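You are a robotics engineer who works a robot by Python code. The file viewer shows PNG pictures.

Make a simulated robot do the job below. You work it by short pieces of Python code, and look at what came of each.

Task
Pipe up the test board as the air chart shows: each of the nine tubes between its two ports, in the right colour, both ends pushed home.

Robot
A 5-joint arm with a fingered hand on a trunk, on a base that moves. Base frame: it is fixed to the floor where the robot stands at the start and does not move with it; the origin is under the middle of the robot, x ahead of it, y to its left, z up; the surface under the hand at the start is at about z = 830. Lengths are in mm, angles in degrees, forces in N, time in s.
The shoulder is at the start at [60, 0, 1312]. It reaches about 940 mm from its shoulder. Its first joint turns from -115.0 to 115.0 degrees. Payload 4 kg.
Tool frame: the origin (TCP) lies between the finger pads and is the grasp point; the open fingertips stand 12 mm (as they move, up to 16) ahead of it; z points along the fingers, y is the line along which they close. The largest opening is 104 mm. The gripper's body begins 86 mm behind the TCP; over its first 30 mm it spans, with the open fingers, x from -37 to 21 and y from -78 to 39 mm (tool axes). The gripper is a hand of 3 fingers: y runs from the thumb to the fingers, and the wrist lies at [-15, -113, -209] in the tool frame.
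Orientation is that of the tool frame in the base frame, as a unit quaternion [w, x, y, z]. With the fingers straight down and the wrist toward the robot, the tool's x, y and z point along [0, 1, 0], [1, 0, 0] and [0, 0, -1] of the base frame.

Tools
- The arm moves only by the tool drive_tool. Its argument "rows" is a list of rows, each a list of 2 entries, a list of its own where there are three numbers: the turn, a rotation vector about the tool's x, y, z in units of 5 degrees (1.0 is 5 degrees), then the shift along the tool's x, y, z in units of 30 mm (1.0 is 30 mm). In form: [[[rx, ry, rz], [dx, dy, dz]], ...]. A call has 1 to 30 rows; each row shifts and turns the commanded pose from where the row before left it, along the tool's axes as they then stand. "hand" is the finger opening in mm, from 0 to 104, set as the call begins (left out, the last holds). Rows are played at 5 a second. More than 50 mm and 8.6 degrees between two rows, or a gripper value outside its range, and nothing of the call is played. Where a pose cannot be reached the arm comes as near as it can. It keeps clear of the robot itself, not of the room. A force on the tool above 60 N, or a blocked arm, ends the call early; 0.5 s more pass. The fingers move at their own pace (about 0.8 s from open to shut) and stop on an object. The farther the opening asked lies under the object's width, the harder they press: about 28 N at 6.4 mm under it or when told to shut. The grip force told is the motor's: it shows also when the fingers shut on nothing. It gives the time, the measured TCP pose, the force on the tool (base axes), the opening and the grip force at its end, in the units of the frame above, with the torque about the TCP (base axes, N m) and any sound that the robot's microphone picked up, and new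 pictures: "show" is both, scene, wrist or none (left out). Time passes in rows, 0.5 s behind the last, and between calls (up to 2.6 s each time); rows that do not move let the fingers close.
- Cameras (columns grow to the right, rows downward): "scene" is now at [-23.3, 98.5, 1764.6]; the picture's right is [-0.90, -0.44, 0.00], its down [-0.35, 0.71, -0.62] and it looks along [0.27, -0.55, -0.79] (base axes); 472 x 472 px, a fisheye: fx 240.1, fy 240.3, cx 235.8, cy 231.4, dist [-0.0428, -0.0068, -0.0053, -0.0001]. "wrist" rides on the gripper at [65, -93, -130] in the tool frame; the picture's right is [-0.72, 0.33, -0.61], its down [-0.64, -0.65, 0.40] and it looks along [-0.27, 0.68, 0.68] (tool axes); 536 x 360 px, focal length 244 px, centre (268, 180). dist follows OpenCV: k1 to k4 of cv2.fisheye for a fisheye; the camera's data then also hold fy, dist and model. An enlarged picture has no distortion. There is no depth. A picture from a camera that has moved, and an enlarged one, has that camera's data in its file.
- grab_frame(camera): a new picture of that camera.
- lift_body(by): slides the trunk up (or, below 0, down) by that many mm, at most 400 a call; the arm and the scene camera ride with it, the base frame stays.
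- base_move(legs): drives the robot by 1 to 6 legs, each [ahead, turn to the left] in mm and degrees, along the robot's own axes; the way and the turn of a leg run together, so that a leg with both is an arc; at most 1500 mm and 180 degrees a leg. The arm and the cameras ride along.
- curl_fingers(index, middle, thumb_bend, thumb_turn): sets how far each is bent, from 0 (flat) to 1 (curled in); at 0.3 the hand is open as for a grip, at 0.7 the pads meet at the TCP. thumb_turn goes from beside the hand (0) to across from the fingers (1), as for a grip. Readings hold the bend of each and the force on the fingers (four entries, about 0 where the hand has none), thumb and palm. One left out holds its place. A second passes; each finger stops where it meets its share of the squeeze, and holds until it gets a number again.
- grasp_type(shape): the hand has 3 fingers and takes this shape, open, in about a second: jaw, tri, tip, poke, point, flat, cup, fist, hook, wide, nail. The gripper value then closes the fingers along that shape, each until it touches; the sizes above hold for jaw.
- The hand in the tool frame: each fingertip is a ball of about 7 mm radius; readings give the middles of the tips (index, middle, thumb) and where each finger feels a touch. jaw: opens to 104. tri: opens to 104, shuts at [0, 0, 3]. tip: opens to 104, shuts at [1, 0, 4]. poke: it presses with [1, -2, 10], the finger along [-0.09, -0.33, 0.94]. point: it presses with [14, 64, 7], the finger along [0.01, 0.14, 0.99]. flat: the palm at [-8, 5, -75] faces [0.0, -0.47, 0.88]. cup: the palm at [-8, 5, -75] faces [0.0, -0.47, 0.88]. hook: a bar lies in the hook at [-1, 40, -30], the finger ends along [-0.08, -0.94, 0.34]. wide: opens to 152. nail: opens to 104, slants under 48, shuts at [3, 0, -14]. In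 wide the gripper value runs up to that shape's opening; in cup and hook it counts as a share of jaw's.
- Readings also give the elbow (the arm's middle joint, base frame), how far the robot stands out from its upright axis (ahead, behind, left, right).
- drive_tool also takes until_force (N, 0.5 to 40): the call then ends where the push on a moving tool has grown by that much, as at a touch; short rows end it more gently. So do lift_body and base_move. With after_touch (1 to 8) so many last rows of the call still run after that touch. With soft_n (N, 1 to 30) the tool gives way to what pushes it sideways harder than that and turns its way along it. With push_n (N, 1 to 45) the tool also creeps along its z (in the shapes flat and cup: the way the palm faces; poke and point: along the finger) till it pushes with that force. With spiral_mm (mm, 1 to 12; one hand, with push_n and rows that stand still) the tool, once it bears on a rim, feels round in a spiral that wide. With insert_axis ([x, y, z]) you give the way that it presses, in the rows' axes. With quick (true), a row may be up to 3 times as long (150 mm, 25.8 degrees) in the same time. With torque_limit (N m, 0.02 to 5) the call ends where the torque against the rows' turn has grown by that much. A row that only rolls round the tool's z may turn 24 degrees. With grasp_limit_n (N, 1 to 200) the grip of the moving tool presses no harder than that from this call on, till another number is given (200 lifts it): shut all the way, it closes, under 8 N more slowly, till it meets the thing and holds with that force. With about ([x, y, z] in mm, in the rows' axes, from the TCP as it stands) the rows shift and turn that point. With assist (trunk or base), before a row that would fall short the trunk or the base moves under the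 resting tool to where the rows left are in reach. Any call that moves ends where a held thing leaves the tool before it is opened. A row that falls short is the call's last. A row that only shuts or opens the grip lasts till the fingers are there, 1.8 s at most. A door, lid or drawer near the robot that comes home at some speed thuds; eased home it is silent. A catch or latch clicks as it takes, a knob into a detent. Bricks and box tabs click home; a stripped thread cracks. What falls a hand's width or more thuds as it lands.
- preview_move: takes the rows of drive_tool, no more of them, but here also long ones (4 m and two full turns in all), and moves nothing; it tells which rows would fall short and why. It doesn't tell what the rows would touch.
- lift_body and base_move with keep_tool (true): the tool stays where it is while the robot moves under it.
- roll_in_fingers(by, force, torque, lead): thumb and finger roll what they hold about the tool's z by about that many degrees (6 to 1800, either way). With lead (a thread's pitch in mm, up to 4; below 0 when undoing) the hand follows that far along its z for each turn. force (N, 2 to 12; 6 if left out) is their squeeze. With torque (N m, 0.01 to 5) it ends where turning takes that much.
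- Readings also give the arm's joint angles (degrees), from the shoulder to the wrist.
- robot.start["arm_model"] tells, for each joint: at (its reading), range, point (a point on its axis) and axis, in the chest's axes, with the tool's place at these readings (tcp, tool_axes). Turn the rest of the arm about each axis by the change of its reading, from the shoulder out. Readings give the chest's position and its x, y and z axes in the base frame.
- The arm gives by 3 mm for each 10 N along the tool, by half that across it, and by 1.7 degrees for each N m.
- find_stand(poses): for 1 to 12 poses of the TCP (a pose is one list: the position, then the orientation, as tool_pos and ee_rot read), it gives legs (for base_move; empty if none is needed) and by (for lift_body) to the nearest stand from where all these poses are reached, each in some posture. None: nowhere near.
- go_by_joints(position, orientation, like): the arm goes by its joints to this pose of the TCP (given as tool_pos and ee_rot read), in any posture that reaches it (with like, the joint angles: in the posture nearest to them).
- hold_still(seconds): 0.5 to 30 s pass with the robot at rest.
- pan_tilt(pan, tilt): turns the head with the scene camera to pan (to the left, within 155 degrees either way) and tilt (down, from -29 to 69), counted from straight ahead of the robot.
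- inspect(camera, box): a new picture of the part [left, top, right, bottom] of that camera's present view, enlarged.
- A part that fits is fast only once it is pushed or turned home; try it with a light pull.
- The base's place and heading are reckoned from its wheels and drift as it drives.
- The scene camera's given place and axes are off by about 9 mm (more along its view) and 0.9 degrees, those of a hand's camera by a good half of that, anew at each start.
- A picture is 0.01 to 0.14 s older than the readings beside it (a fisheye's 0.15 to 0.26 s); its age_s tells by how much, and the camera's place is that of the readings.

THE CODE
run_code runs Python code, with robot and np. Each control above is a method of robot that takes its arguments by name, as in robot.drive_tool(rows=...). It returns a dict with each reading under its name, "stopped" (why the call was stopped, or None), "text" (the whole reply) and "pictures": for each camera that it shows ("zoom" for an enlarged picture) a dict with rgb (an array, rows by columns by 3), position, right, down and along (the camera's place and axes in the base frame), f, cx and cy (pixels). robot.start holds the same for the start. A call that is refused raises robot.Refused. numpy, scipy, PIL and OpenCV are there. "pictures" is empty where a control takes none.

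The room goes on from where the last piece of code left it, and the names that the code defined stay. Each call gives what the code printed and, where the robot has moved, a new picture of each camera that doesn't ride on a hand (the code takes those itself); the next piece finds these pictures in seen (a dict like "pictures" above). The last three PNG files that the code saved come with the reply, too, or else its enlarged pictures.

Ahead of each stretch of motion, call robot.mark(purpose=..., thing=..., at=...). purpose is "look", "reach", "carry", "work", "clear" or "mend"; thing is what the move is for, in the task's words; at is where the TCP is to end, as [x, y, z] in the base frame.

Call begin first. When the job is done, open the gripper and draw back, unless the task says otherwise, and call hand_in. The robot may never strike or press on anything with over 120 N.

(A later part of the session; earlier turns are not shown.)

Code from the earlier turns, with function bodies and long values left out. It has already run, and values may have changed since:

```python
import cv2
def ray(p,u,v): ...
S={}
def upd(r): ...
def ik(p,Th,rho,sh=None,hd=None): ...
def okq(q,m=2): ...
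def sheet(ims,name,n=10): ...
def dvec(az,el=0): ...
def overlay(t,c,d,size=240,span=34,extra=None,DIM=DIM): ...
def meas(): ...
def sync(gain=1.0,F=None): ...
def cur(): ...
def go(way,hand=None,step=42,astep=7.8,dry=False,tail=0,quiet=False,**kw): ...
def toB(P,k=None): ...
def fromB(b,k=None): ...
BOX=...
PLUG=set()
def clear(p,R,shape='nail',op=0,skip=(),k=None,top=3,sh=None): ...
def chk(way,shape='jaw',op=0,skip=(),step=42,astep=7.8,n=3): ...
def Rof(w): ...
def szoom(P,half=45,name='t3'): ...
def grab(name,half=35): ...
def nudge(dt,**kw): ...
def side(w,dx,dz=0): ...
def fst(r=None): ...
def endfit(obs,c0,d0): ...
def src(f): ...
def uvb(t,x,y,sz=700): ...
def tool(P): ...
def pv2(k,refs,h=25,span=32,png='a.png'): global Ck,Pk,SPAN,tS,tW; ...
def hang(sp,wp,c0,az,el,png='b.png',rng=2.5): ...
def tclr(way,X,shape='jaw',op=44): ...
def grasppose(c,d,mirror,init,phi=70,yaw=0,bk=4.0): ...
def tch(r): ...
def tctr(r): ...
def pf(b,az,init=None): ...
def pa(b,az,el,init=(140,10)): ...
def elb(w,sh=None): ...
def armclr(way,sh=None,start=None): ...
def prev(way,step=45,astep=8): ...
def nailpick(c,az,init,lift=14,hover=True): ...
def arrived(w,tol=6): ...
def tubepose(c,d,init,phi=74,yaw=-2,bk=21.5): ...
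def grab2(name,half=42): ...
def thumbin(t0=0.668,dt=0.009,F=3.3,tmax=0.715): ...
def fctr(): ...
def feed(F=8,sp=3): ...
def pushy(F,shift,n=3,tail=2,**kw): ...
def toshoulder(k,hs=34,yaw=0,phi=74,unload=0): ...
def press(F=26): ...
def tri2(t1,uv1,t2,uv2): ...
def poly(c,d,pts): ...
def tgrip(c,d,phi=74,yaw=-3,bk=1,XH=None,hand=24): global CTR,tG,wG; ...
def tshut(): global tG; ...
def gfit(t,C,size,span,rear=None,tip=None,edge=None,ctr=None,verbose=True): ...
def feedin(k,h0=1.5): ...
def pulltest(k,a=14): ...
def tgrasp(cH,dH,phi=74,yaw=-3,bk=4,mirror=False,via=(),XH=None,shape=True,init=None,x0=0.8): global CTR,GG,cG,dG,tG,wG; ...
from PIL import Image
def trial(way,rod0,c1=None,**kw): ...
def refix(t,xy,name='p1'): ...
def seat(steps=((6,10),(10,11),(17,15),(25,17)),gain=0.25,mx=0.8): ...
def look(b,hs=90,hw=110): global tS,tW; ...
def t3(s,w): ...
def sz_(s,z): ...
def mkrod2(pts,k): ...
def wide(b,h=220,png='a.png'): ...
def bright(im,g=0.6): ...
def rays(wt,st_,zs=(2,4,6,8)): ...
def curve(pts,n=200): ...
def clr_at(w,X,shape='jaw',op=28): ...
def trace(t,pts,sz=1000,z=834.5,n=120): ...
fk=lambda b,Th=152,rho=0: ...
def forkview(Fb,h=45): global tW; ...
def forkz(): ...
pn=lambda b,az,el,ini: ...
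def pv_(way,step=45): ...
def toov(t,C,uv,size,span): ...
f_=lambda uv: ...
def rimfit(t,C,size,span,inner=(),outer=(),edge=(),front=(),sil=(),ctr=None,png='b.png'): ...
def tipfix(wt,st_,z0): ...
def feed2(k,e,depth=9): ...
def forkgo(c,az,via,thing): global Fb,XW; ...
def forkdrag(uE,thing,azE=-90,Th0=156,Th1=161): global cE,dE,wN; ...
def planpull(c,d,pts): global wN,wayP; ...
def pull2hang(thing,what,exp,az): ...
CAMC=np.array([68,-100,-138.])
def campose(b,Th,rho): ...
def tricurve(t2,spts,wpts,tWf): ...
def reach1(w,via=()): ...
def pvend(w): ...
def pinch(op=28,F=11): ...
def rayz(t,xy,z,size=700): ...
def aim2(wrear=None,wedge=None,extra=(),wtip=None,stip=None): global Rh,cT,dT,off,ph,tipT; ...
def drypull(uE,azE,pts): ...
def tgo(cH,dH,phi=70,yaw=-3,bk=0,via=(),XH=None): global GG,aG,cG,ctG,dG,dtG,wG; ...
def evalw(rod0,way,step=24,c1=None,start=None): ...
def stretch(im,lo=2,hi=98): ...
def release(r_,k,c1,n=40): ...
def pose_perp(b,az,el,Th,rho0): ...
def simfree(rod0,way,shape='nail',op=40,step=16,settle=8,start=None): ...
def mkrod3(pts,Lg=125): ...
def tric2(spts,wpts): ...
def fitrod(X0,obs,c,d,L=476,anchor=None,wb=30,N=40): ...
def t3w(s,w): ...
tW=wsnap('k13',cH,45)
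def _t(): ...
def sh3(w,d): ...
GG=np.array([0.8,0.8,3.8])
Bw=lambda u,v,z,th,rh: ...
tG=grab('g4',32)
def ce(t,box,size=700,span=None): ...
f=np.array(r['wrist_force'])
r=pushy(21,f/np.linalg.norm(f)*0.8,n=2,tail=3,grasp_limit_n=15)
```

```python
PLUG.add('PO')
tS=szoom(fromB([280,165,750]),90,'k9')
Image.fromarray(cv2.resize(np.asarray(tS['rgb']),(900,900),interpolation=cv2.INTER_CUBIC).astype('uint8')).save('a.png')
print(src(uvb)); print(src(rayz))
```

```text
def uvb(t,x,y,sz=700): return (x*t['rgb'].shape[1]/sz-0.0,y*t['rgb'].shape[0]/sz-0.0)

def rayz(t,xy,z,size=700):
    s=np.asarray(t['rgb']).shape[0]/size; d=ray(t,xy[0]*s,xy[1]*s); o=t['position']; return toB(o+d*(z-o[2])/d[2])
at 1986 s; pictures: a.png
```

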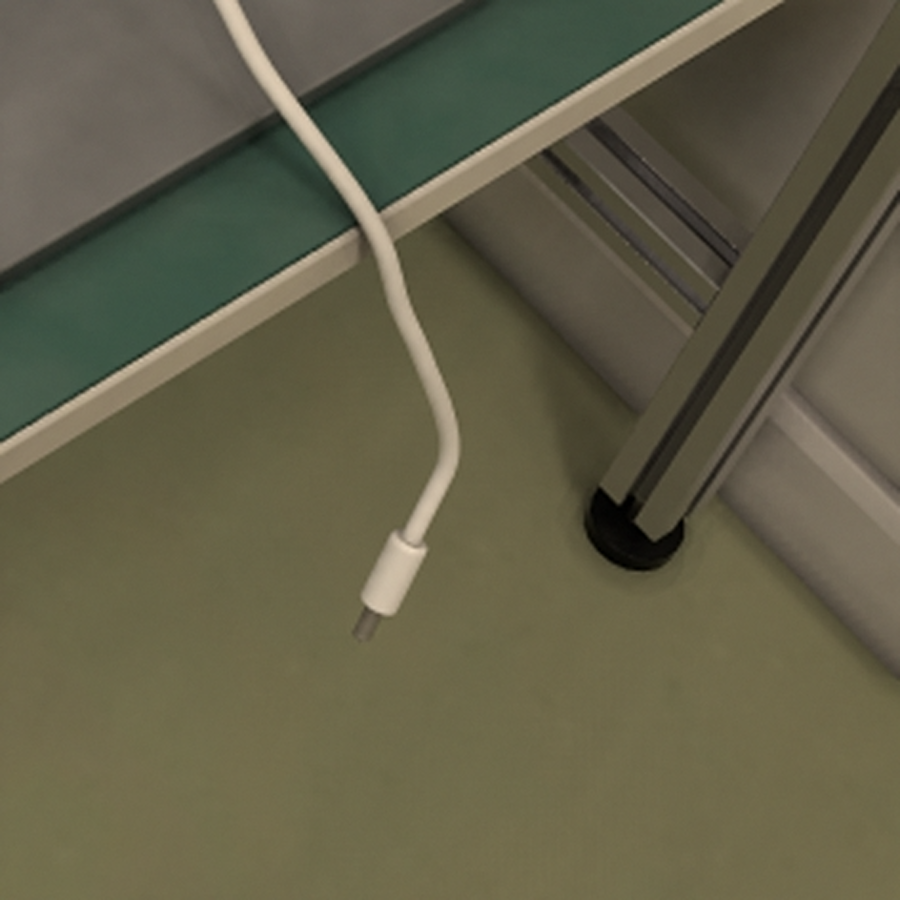

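```python
for nm,xy,z in (('edge',(372,220),836),('kink',(450,450),738),('rear',(410,543),707),('front',(380,605),685),('tip',(362,635),673)): print(nm,rayz(tS,xy,z,900).round())
cE=fromB((rayz(tS,(410,543),707,900)+rayz(tS,(380,605),685,900))/2); dE=dvec(-150,-60); print(toB(cE))
for phi in (55,62,70,78):
  for yaw in (-3,-12,-20,-28):
    w=grasppose(cE,dE,False,(165,10),phi=phi,yaw=yaw,bk=0); q=ik(*w)
    print(phi,yaw,np.round(w[1:]),None if q is None else q.round(),okq(q,1),clear(w[0],Rof(w),'jaw',28,top=2))
print(BOX['table'])
```

```text
edge [261. 205. 836.]
kink [287. 164. 738.]
rear [272. 155. 707.]
front [261. 150. 685.]
tip [256. 148. 673.]
[266.56143632 152.23138628 696.        ]
55 -3 [158.  49.] [ 13.  71. 103. -16.  49.] True [('cam-table', 33.3), ('cam-board', 59.7)]
55 -12 [151.  43.] [ 13.  72. 106. -28.  43.] True [('cam-table', 37.7), ('cam-board', 68.8)]
55 -20 [144.  38.] [ 12.  74. 109. -39.  38.] True [('cam-table', 42.6), ('cam-board', 77.6)]
55 -28 [137.  34.] [ 12.  76. 110. -49.  34.] True [('cam-table', 49.0), ('cam-board', 87.2)]
62 -3 [162.  42.] [ 13.  71. 100.  -9.  42.] True [('cam-table', 27.2), ('cam-board', 50.9)]
62 -12 [154.  36.] [ 12.  71. 104. -21.  36.] True [('cam-table', 32.0), ('cam-board', 61.8)]
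62 -20 [147.  32.] [ 12.  73. 107. -33.  32.] True [('cam-table', 37.5), ('cam-board', 71.9)]
62 -28 [140.  28.] [ 12.  75. 110. -45.  28.] True [('cam-table', 44.7), ('cam-board', 82.6)]
70 -3 [166.  32.] [12. 71. 96. -2. 32.] True [('cam-table', 22.2), ('cam-board', 43.2)]
70 -12 [157.  28.] [ 12.  71. 102. -15.  28.] True [('cam-table', 27.1), ('cam-board', 56.0)]
70 -20 [150.  24.] [ 12.  72. 106. -28.  24.] True [('cam-table', 33.2), ('cam-board', 67.4)]
70 -28 [142.  22.] [ 12.  74. 109. -40.  22.] True [('index-table', 40.5), ('cam-board', 79.3)]
78 -3 [168.  22.] [12. 72. 93.  3. 22.] True [('cam-table', 19.0), ('cam-board', 39.1)]
78 -12 [160.  18.] [ 11.  71. 100. -11.  18.] True [('cam-table', 24.2), ('cam-board', 53.3)]
78 -20 [152.  16.] [ 11.  71. 104. -24.  16.] True [('palm-table', 28.6), ('cam-board', 65.7)]
78 -28 [144.  14.] [ 11.  73. 108. -37.  14.] True [('index-table', 32.6), ('cam-board', 78.3)]
(-470, 810, 207, 875, 770, 831.5)
at 1986 s; pictures: none, as the robot has not moved
```

```python
from scipy.interpolate import splprep,splev
def spl(P,n=30):
    tck,u=splprep(np.array(P,float).T,s=0,k=min(3,len(P)-1)); return fromB(np.array(splev(np.linspace(0,1,n),tck)).T)
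XW=spl([[256,148,673],[261,150,685],[272,155,707],[287,164,738],[277,185,790],[261,205,836],[265,260,850],[275,330,900]],50)
wG=grasppose(cE,dE,False,(165,10),phi=68,yaw=-6,bk=0); print(np.round(wG[1:]),toB(wG[0]).round())
print('tube in tool',((XW-wG[0])@Rof(wG))[::4].round())
w0=(meas()[0],)+tuple(cur()[1:]); print(toB(w0[0]).round())
pre=side(wG,60,6); print('pre',toB(pre[0]).round())
way1=[(w0[0]+[0,0,22],w0[1],w0[2]),(side(w0,20)[0]+[0,0,52],w0[1],w0[2])]
way2=[Bw(470,225,965,143,22),Bw(410,130,900,152,27),Bw(350,115,770,160,31),pre]
chk(way1+way2+[wG],op=28,skip=('PO',)); armclr(way1+way2+[wG]); print(pv_(way1+way2+[wG]))
tclr(way1+way2+[wG],XW,op=28)
for w in way1+way2+[wG]: print(toB(w[0]).round(),'cam',toB(w[0]+Rof(w)@CAMC).round())
```

```text
[162.  33.] [267. 151. 700.]
tube in tool [[  -6.   -1.   28.]
 [   1.    1.    3.]
 [  10.    5.  -23.]
 [  20.    5.  -46.]
 [  34.   -5.  -66.]
 [  49.  -21.  -84.]
 [  62.  -38. -103.]
 [  79.  -49. -117.]
 [ 103.  -48. -123.]
 [ 132.  -41. -124.]
 [ 161.  -33. -126.]
 [ 187.  -29. -136.]
 [ 205.  -36. -157.]]
[451. 312. 899.]
pre [276.  91. 695.]
15 rows; least [(24.7, 'cam-table', 14), (34.1, 'middle-pusher', 0), (34.9, 'cam-table', 13)] IK bad [] q end [12. 71. 99. -8. 33.]
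arm clearance [(85, [267.0, 151.0, 700.0]), (91, [269.0, 142.0, 699.0])]
(14, 'every row is in reach')
tube clearance [(15.8, 'index', 38), (16.5, 'index', 39), (20.8, 'index', 37)] of 40
[451. 312. 921.] cam [ 343.  304. 1069.]
[458. 294. 947.] cam [ 350.  289. 1095.]
[470. 225. 965.] cam [ 369.  234. 1118.]
[410. 130. 900.] cam [ 338.  159. 1066.]
[350. 115. 770.] cam [303. 154. 943.]
[276.  91. 695.] cam [235. 132. 870.]
[267. 151. 700.] cam [223. 186. 874.]
at 1986 s; pictures: scene
```

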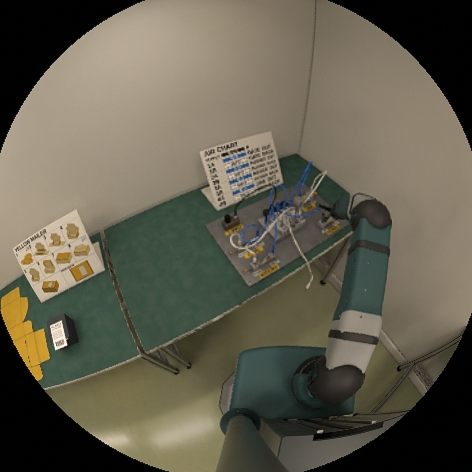

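```python
robot.mark(purpose='clear',thing='blue tube at PUSHER OUT',at=[float(x) for x in way2[0][0]])
r=go([w0],hand=22,tail=2,quiet=True,grasp_limit_n=200); fst(r)
r=go(way1+way2[:1],step=26,hand=22)
wide([370,310,950],200)
```

```text
t 1987.2 bend [0.61, 0.62, 0.6, 1.0] tips [[9.3, 17.8, 4.0], [-8.6, 18.4, 3.9], [0.0, -19.4, 2.7]] ff [0.0, 0.0, 0.0, 0.0] gap 23.8 grip 0.1 ('', None)
t 1988.8 uvz [506.7 208.5 964. ] Th 142.9 rho 22.2 off -0.01 F [-0.1 -0.6 -0.7] gap 23.8 grip 0.1 sh [ -80. -150. 1199.] hd 46.2 q [16.9 50.5 83.1  9.4 22.3] None
  err [-1.1  0.9 -1. ] 0.20 deg ff [0.  0.1 0.1 0.  0.  0.1]
at 1989 s; pictures: scene, a.png
```

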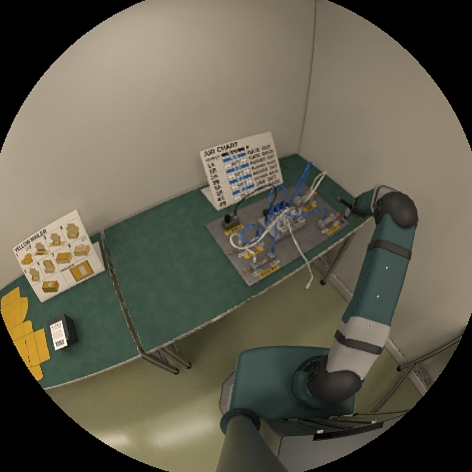

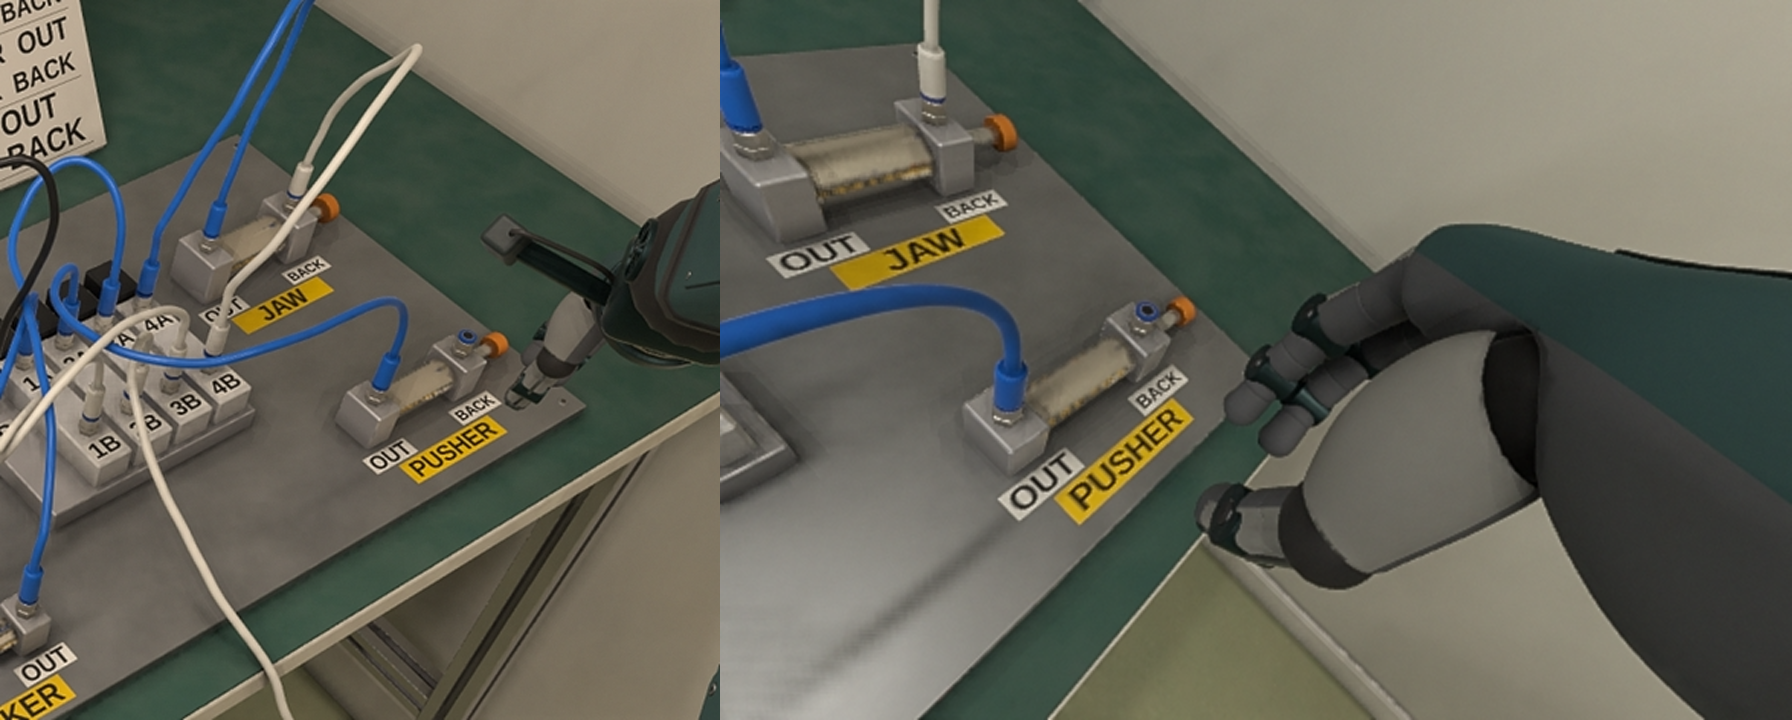

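```python
tA=szoom(fromB([370,310,950]),200,'k11'); tB=robot.grab_frame(camera='wrist')['pictures']['wrist']
robot.mark(purpose='reach',thing='white tube from 2B, second end',at=[float(x) for x in wG[0]])
assert prev(way2[1:])
r=go(way2[1:],hand=32)
look(toB(cE)+[0,0,10],55,60)
```

```text
10 every row is in reach
t 1991.6 uvz [305.6  85.7 696.2] Th 162.4 rho 33.0 off -0.12 F [ 0.4  0.4 -0.4] gap 32.6 grip 0.0 sh [ -80. -150. 1199.] hd 46.2 q [ 18.7  70.5 104.3 -12.4  33. ] None
  err [ 0.1 -0.1  1. ] 0.12 deg ff [0.  0.1 0.1 0.  0.1 0. ]
at 1992 s; pictures: scene, a.png
```

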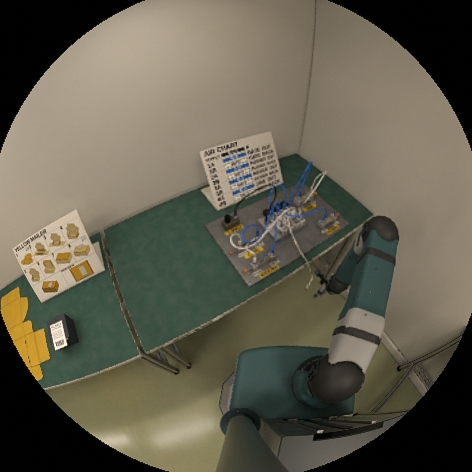

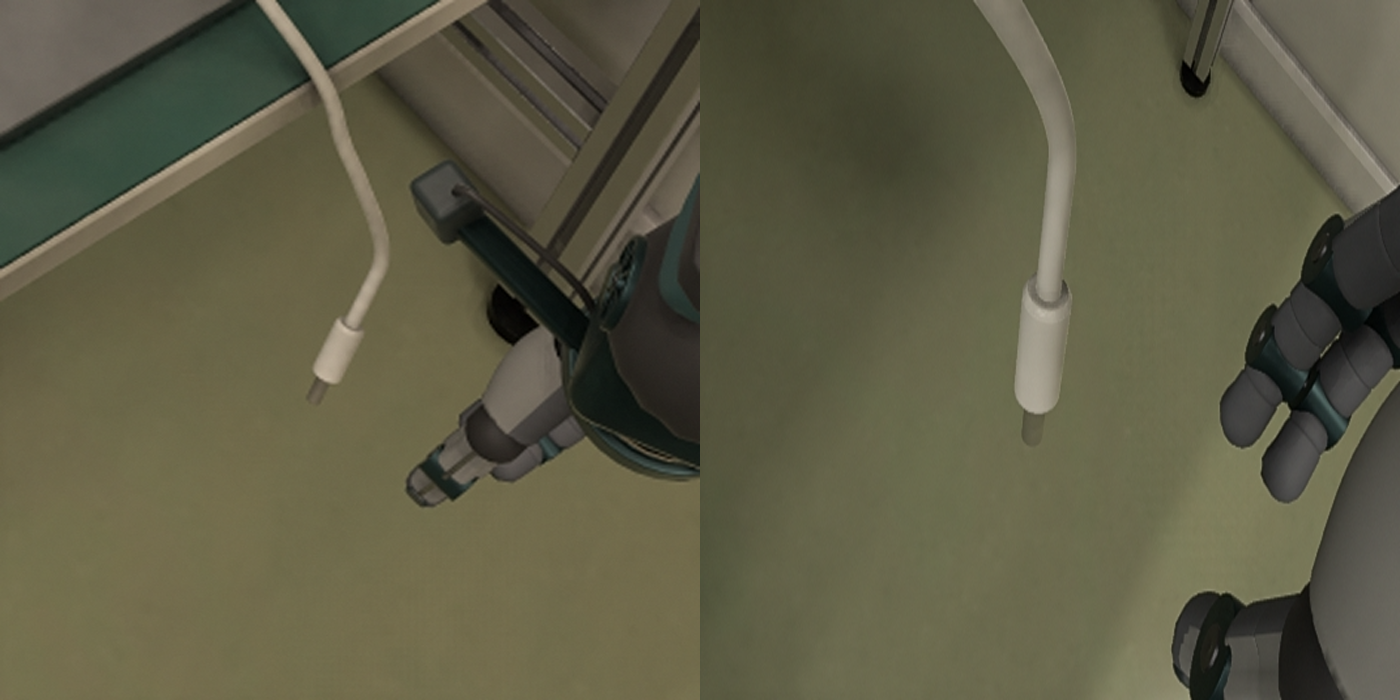

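```python
cH,dH=hang([(313,400),(327,377),(350,328)],[(1032,438),(1036,399),(1047,293)],toB(cE),-150,-60)
def tri2(sxy,wxy):
    A=[];b=[]
    for t_,xy in ((tS,sxy),(tW,wxy)):
        d=ray(t_,*uvb(t_,xy[0]%700,xy[1])); Pm=np.eye(3)-np.outer(d,d); A.append(Pm); b.append(Pm@t_['position'])
    x,res,_,_=np.linalg.lstsq(np.vstack(A),np.concatenate(b),rcond=None); return toB(x).round(1),np.sqrt(res).round(1)
print(tri2((382,255),(1062,140)))
P=cH; a=tS['position']-P; b=tW['position']-P; print('angle',np.degrees(np.arccos(a@b/np.linalg.norm(a)/np.linalg.norm(b))))
tS0,tW0=tS,tW
wide([262,190,800],120,'c.png')
```

```text
B [268.4 154.1 691.8] az,el [-158.  -60.] tip [256.6 148.5 669.3] cost 5.5
B [267.2 153.7 693.7] az,el [-155.9  -72.1] scores [np.float64(0.46), np.float64(0.41)]
(array([282.5, 161.6, 744.3]), array([1.2]))
angle 19.129131855946724
at 1992 s; pictures: b.png, c.png
```

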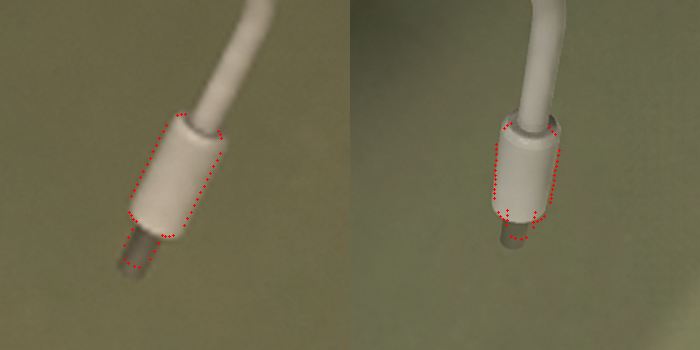

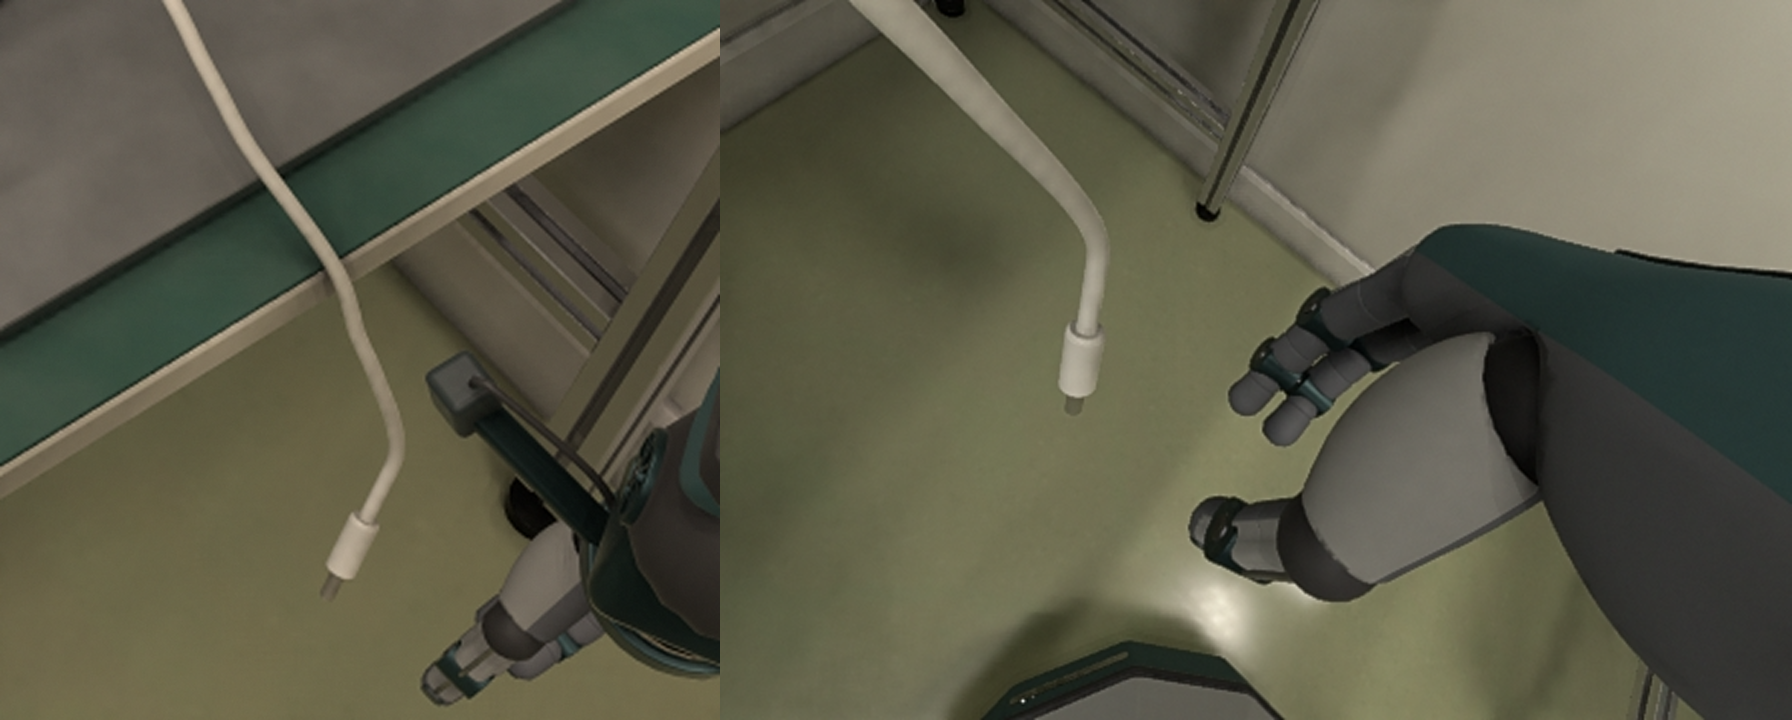

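```python
cH=fromB([268,153.8,693]); dH=dvec(-156,-60)
wG=grasppose(cH,dH,False,cur()[1:],phi=69,yaw=-7,bk=0); print(np.round(wG[1:]),clear(wG[0],Rof(wG),'jaw',28,top=2))
way=[side(wG,30)]
assert prev(way+[wG]); tclr(way+[wG],XW,op=28)
r=go(way,hand=30,step=34,grasp_limit_n=7); sync()
look(toB(cH),45,45)
```

```text
[162.  35.] [('cam-table', 22.4), ('cam-board', 47.7)]
2 every row is in reach
tube clearance [(14.8, 'thumb', 5), (14.9, 'thumb', 4), (18.9, 'thumb', 3)] of 6
t 1992.2 uvz [302.  115.4 692.5] Th 161.6 rho 35.0 off -0.07 F [ 0.1  0.8 -0.7] gap 30.2 grip 0.1 sh [ -80. -150. 1199.] hd 46.2 q [ 15.4  71.7 101.9 -11.9  34.8] None
  err [-0.5 -2.7  0.9] 0.15 deg ff [0.1 0.1 0.  0.  0.  0. ]
at 1992 s; pictures: scene, a.png
```

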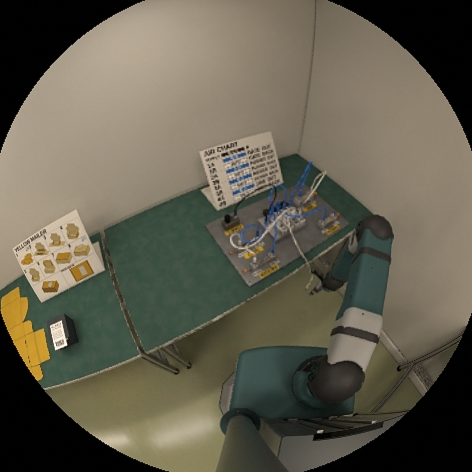

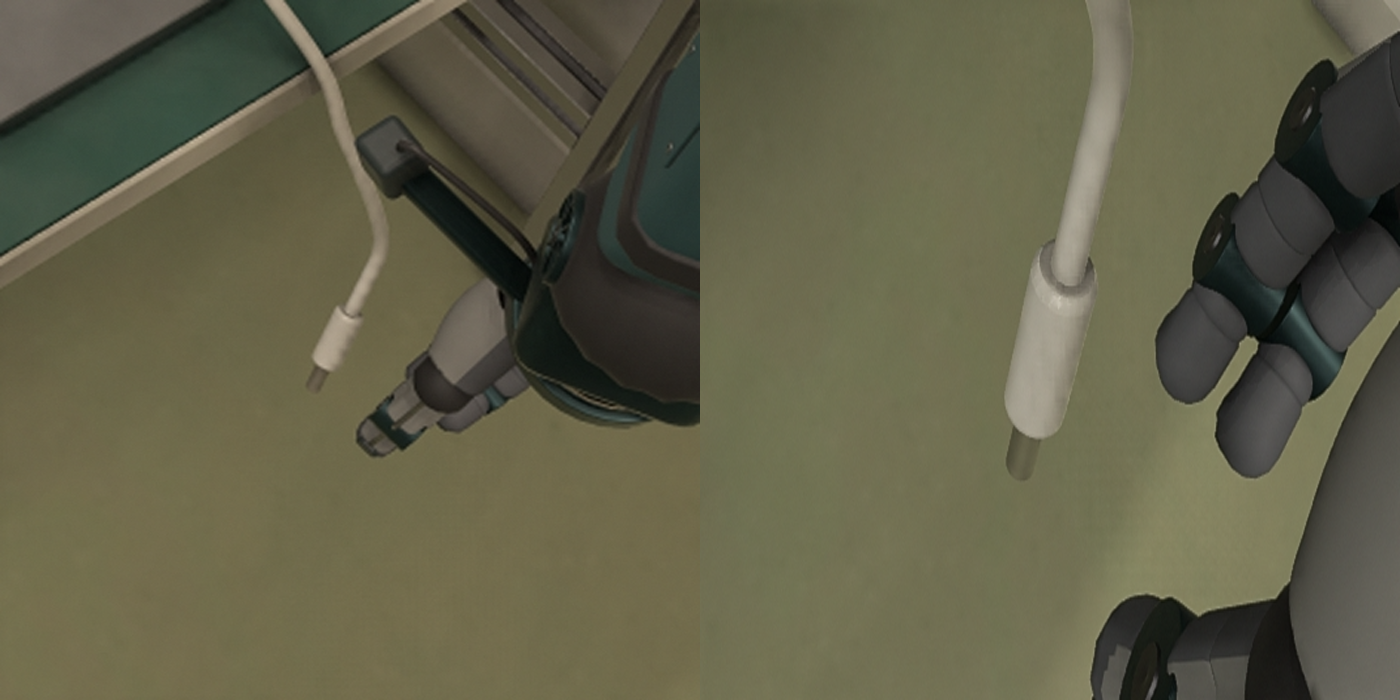

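```python
obs=[]
for t_,pts,x0 in ((tS0,[(313,400),(327,377),(350,328)],0),(tW0,[(1032,438),(1036,399),(1047,293)],700),(tW,[(1020,468),(1033,417),(1069,268)],700)):
    for q_,s_ in zip(pts,(26,12.7,-12.7)):
        obs.append((t_,uvb(t_,q_[0]-x0,q_[1]),s_,0.7 if x0 else 1.5))
c,d=endfit(obs,cH,dH)
c_,d_=endfit(obs[3:],cH,dH)
sheet([overlay(t_,c,d,450,32) for t_ in (tS,tW0,tW)],'b.png',3)
print(tool(c).round(1))
```

```text
B [268.6 154.8 691.5] az,el [-158.  -58.] tip [256.2 148.9 669.5] cost 4.3
B [268.2 154.8 693.4] az,el [-158.  -58.] tip [255.9 148.9 671.3] cost 2.4
[34.   1.4  6.7]
at 1992 s; pictures: b.png
```

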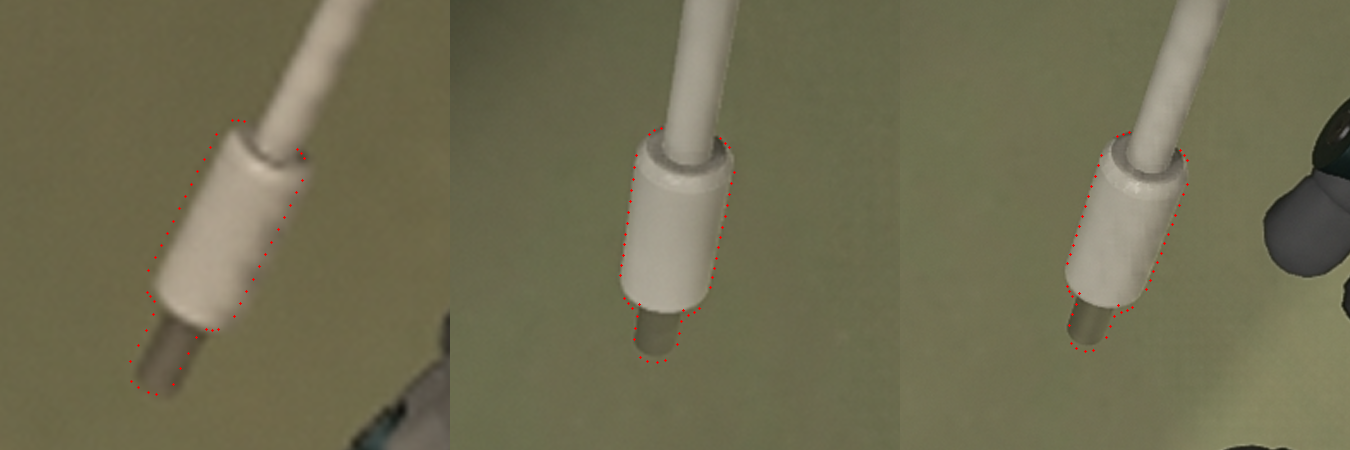

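```python
cH=fromB([268.4,154.8,692.3]); dH=dvec(-157,-61)
wG=grasppose(cH,dH,False,cur()[1:],phi=69,yaw=-7,bk=0); print(np.round(wG[1:]),clear(wG[0],Rof(wG),'jaw',24,top=2))
assert prev([wG])
r=go([wG],step=14,hand=25,tail=2)
print('err',(tool(cH)-GG).round(1))
aG=grab('g2',36); ctG,dtG=tool(cH),meas()[1].T@dH; print(ctG.round(1),dtG.round(2))
sheet([overlay(aG,ctG,dtG,600,30,extra=[(ctG-12.7*dtG,0.4)])],'a.png',1)
```

```text
[161.  36.] [('cam-table', 22.3), ('cam-board', 48.4)]
1 every row is in reach
t 1993.5 uvz [302.4 150.2 695.6] Th 160.8 rho 35.9 off 0.01 F [-0.7  0.4  0.4] gap 26.0 grip 0.1 sh [ -80. -150. 1199.] hd 46.2 q [ 11.9  72.   98.9 -10.1  35.9] None
  err [-0.6  1.9 -0.7] 0.22 deg ff [0.  0.  0.  0.1 0.1 0. ] 
err [-1.7  0.2 -1.1]
[-0.9  1.   2.7] [-0.36 -0.12  0.93]
at 1994 s; pictures: scene, a.png
```

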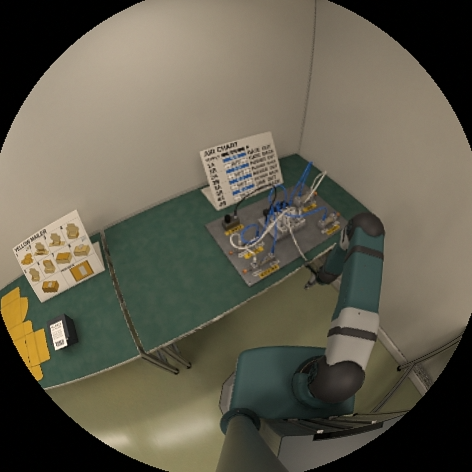

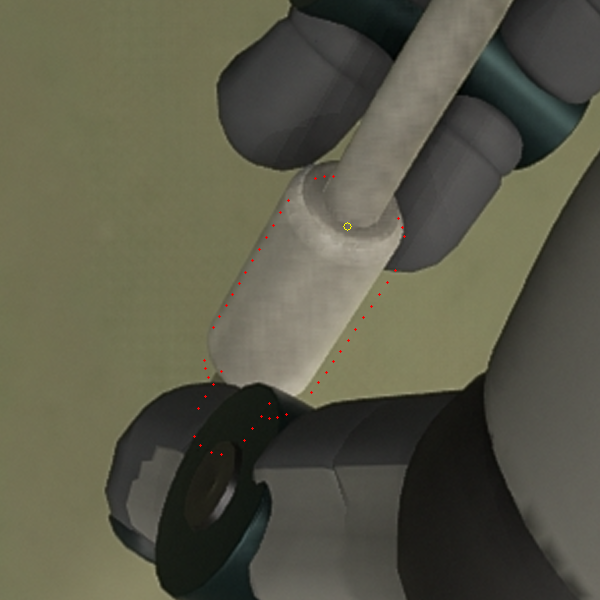

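```python
r=tshut(); CTR=(fctr()+tctr(r))/2; print(CTR.round(1),fctr().round(1))
C_=CTR.copy(); dT=dtG
sheet([overlay(tG,C_,dT,600,30,extra=[(C_-12.7*dT,0.4)])],'a.png',1)
```

```text
t 1995.6 bend [0.71, 0.69, 0.67, 1.0] tips [[8.0, 2.3, 3.0], [-9.4, 9.5, 4.1], [0.9, -11.6, 3.1]] ff [0.2, 3.2, 3.4, 0.1] gap 3.3 grip 5.2 ([None, [-6.5, 3.9, 4.8], [-0.2, -5.3, 3.2]], None)
t 1996.4 bend [0.71, 0.69, 0.67, 1.0] tips [[8.2, 2.1, 3.9], [-8.5, 8.6, 3.6], [2.0, -10.4, 1.5]] ff [0.4, 3.8, 4.7, 0.0] gap 2.8 grip 6.5 ([[4.5, 2.0, 1.0], [-5.8, 3.7, 3.8], [-0.4, -5.0, 3.1]], None)
   axis pts [[0.1, 1.9, -2.5], [-3.1, -1.2, 4.0], [-2.6, -0.1, 4.6]]
[-1.7  0.2  2.7] [-2.4 -0.4  2.7]
at 1997 s; pictures: scene, a.png
```

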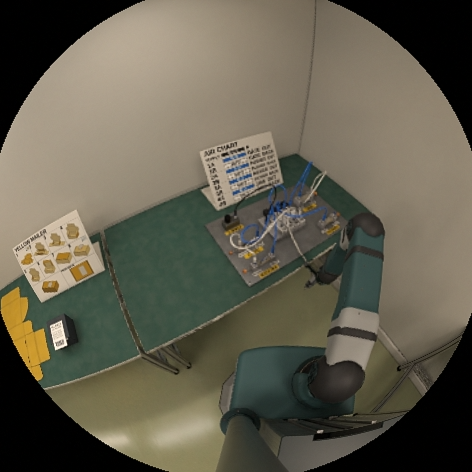

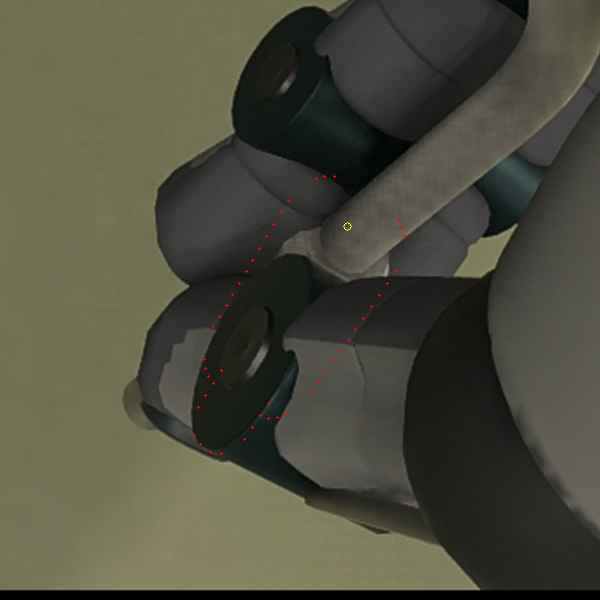

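```python
c1_,d1_=gfit(tG,C_,600,30,rear=(344,252),tip=(147,402))
sheet([overlay(tG,c1_,d1_,600,30,extra=[(c1_-12.7*d1_,0.4)])],'b.png',1)
look(toB(cH)+[0,0,15],50,55)
```

```text
c [-1.5  0.1  6.5] d [-0.12 -0.09  0.99] tip [-4.5 -2.3 32.2] cost 1.5
at 2002 s; pictures: b.png, a.png
```

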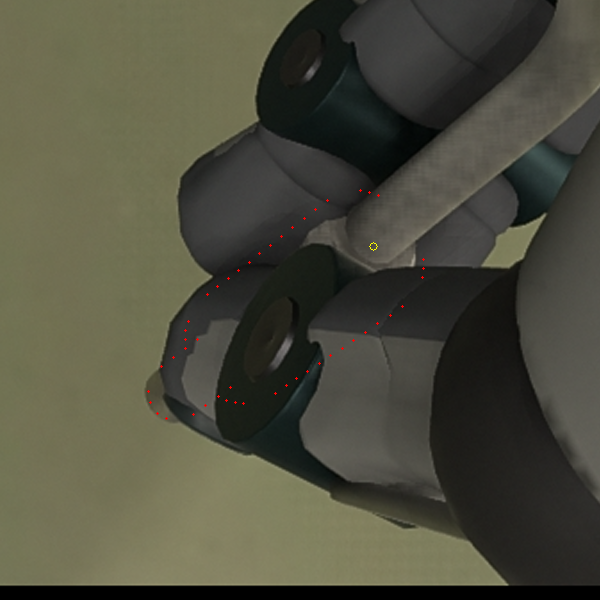

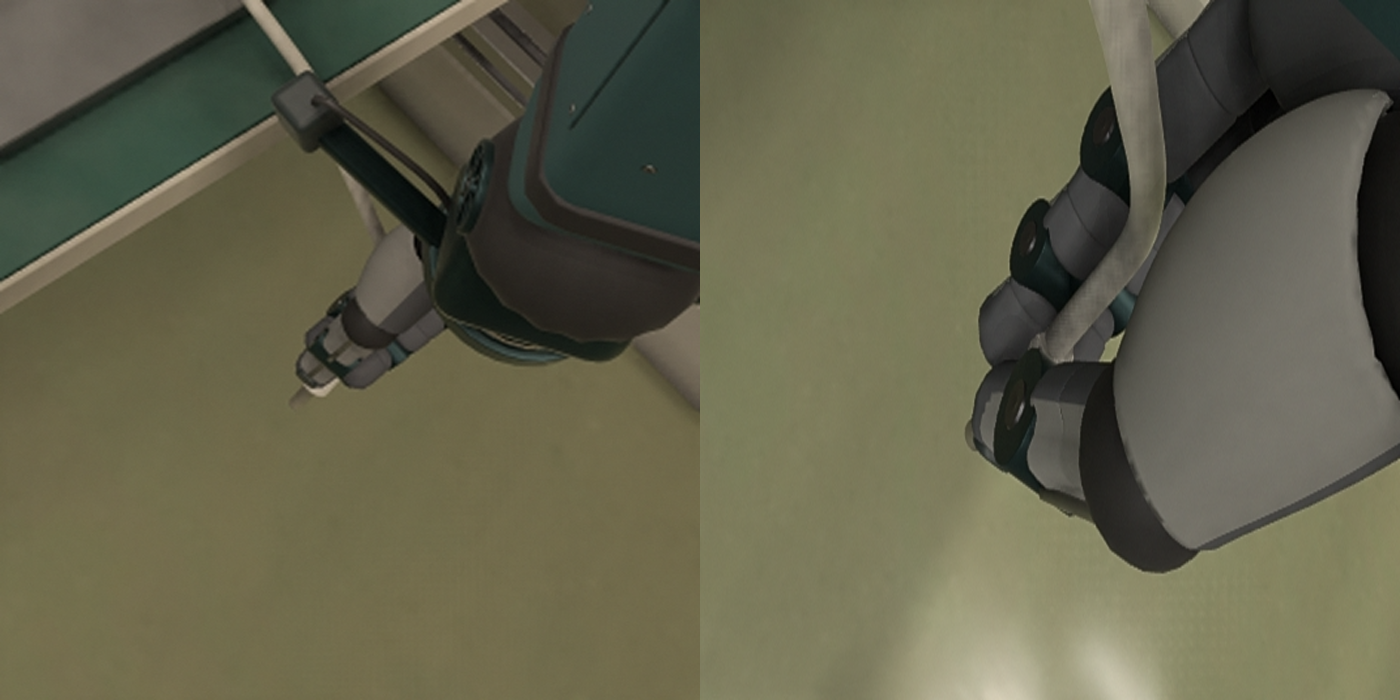

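```python
robot.mark(purpose='mend',thing='white tube from 2B: centre the grip',at=[float(x) for x in S['p']])
sync()
r=nudge([-2.4,0.8,0],hand=24,tail=3,quiet=True)
r=upd(robot.hold_still(seconds=0.6))
aG=grab('g2',36); ctG,dtG=tool(cH),meas()[1].T@dH; print(ctG.round(1),dtG.round(2))
sheet([overlay(aG,ctG,dtG,600,30,extra=[(ctG-12.7*dtG,0.4)])],'a.png',1)
```

```text
[ 1.2 -0.9  3.6] [-0.36 -0.12  0.93]
at 2004 s; pictures: scene, a.png
```

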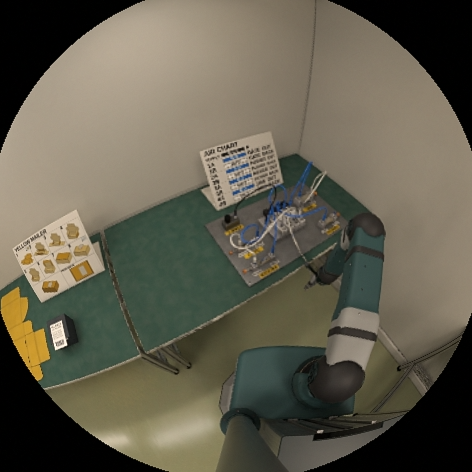

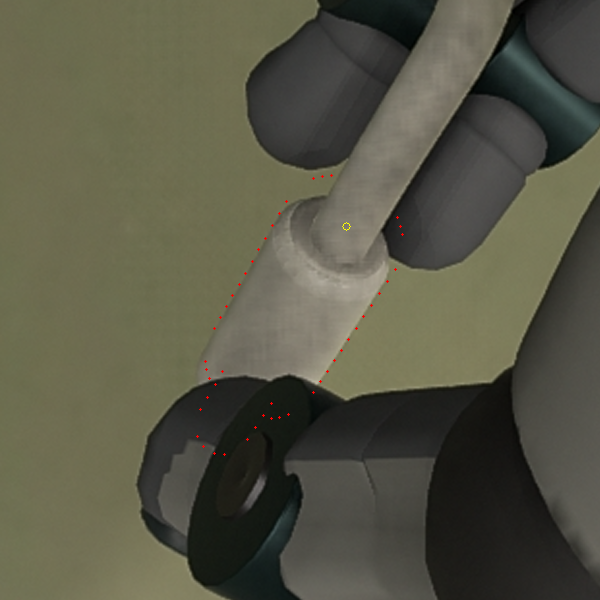

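```python
r=nudge(dtG*3.2,quiet=True,tail=1)
r=tshut(); CTR=(fctr()+tctr(r))/2 if all(x is not None for x in r['touch']) else fctr(); print(CTR.round(1),fctr().round(1))
C_=CTR.copy(); dT=dtG
sheet([overlay(tG,C_,dT,600,30,extra=[(C_-12.7*dT,0.4)])],'a.png',1)
```

```text
t 2006.1 bend [0.71, 0.68, 0.67, 1.0] tips [[8.2, 3.5, 3.1], [-8.7, 8.8, 3.6], [0.8, -10.9, 3.1]] ff [0.2, 2.5, 2.8, 0.0] gap 2.8 grip 3.0 ([None, [-5.5, 5.3, 4.1], [-0.7, -4.5, 3.5]], None)
t 2006.7 bend [0.71, 0.68, 0.68, 1.0] tips [[8.2, 3.5, 3.1], [-8.7, 8.8, 3.6], [0.8, -10.9, 3.1]] ff [0.3, 2.9, 2.9, 0.0] gap 2.5 grip 3.2 ([[5.4, 3.5, 0.9], [-6.7, 5.5, 3.8], [-0.1, -5.5, 3.1]], None)
   axis pts [[1.0, 3.5, -2.6], [-3.8, 0.7, 4.1], [-1.0, 0.0, 3.1]]
[-1.7  0.6  3. ] [-2.3 -0.2  3.3]
at 2007 s; pictures: scene, a.png
```

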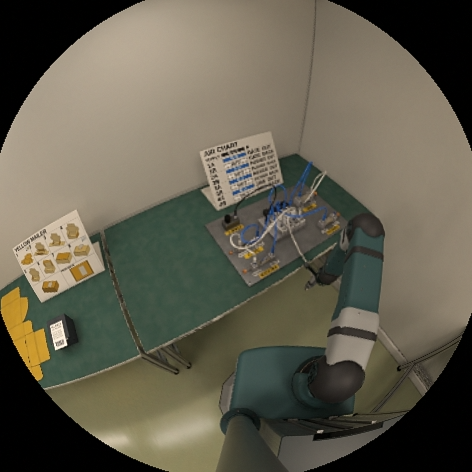

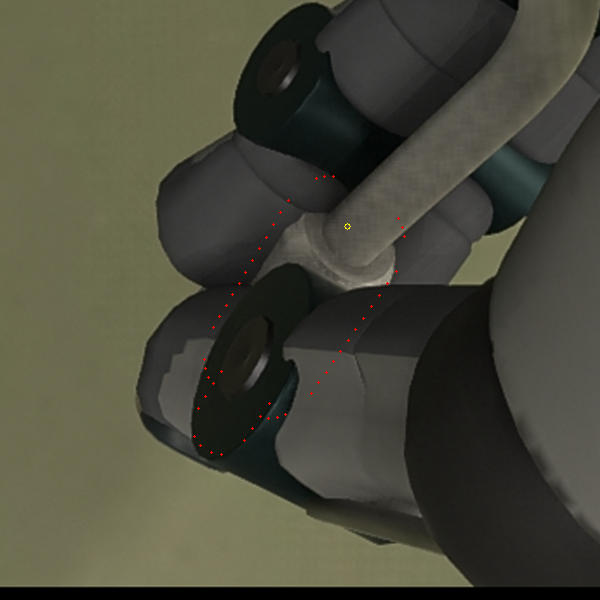

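```python
r=upd(robot.hold_still(seconds=0.5)); tch(r)
tG=grab('g4',32); CTR=fctr(); C_=CTR.copy()
sheet([overlay(tG,C_,dT,600,30,extra=[(C_-12.7*dT,0.4)])],'b.png',1)
look(toB(cH)+[0,0,5],32,40)
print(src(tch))
```

```text
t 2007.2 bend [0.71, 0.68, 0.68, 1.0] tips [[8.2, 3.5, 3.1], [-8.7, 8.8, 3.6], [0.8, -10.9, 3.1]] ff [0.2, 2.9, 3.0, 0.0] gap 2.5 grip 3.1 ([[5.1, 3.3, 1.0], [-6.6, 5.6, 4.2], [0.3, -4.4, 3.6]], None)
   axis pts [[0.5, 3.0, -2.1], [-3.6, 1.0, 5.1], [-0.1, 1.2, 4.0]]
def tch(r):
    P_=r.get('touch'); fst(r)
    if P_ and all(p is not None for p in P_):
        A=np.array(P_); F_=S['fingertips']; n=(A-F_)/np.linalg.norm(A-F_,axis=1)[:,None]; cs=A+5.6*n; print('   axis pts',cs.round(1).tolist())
at 2007 s; pictures: scene, b.png, a.png
```

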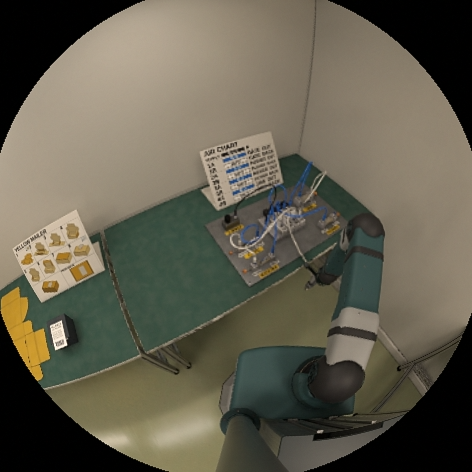

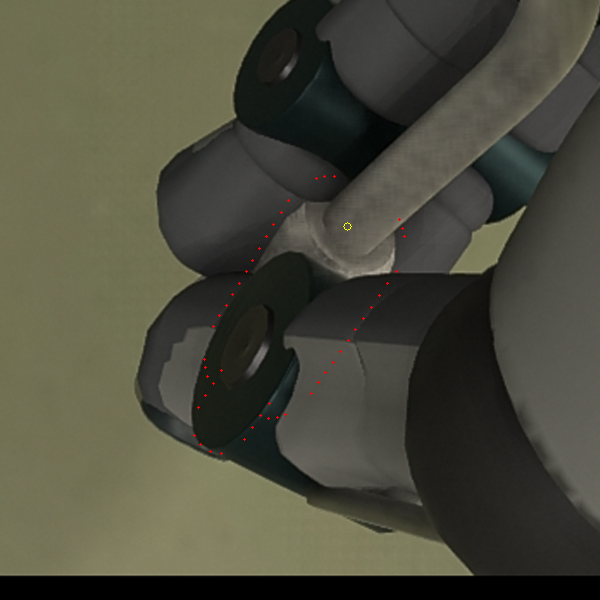

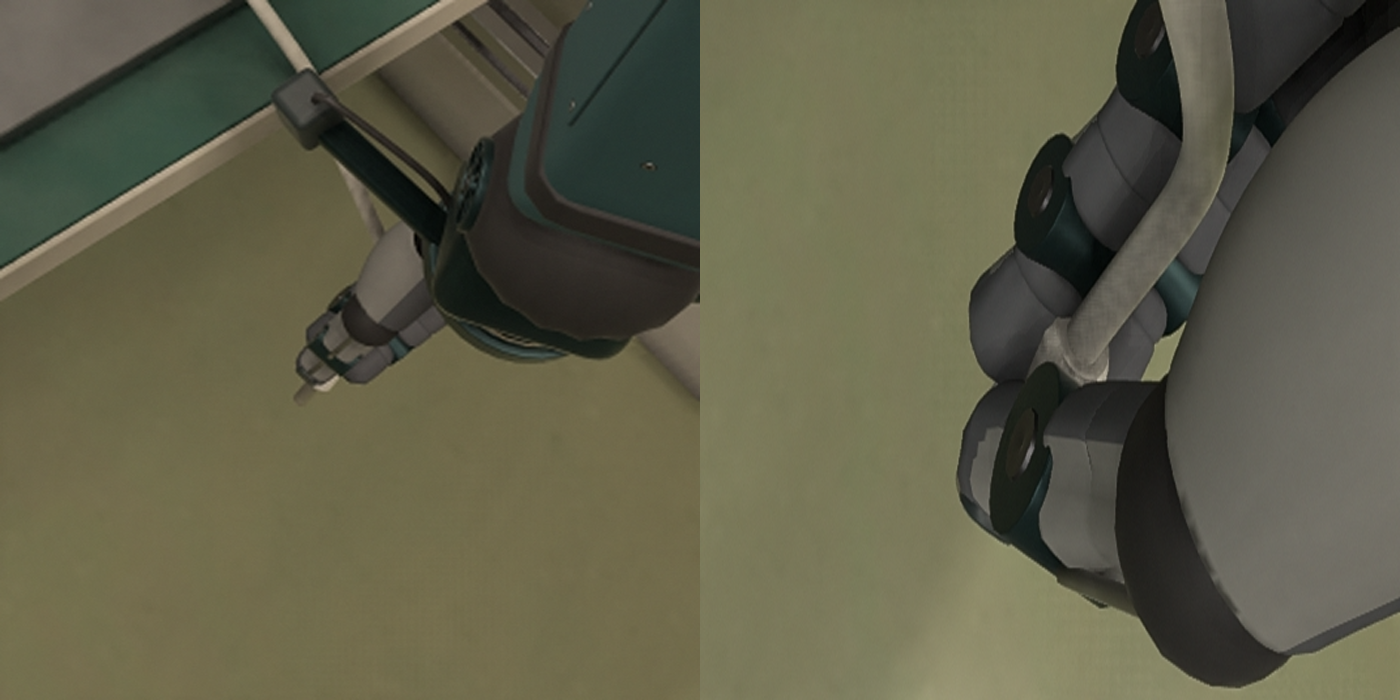

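```python
tSg,tWg,tGg=tS,tW,tG; pg,Rg=meas()
r=nudge([-3.0,0,0.5],hand=24,tail=4,quiet=True)
aG=grab('g2',36); ctG,dtG=tool(cH),meas()[1].T@dH; print(ctG.round(1),dtG.round(2))
sheet([overlay(aG,ctG,dtG,600,30,extra=[(ctG-12.7*dtG,0.4)])],'b.png',1)
look(toB(cH)+[0,0,5],32,40)
```

```text
[ 4.9  0.1 -0.1] [-0.36 -0.12  0.93]
at 2008 s; pictures: scene, b.png, a.png
```

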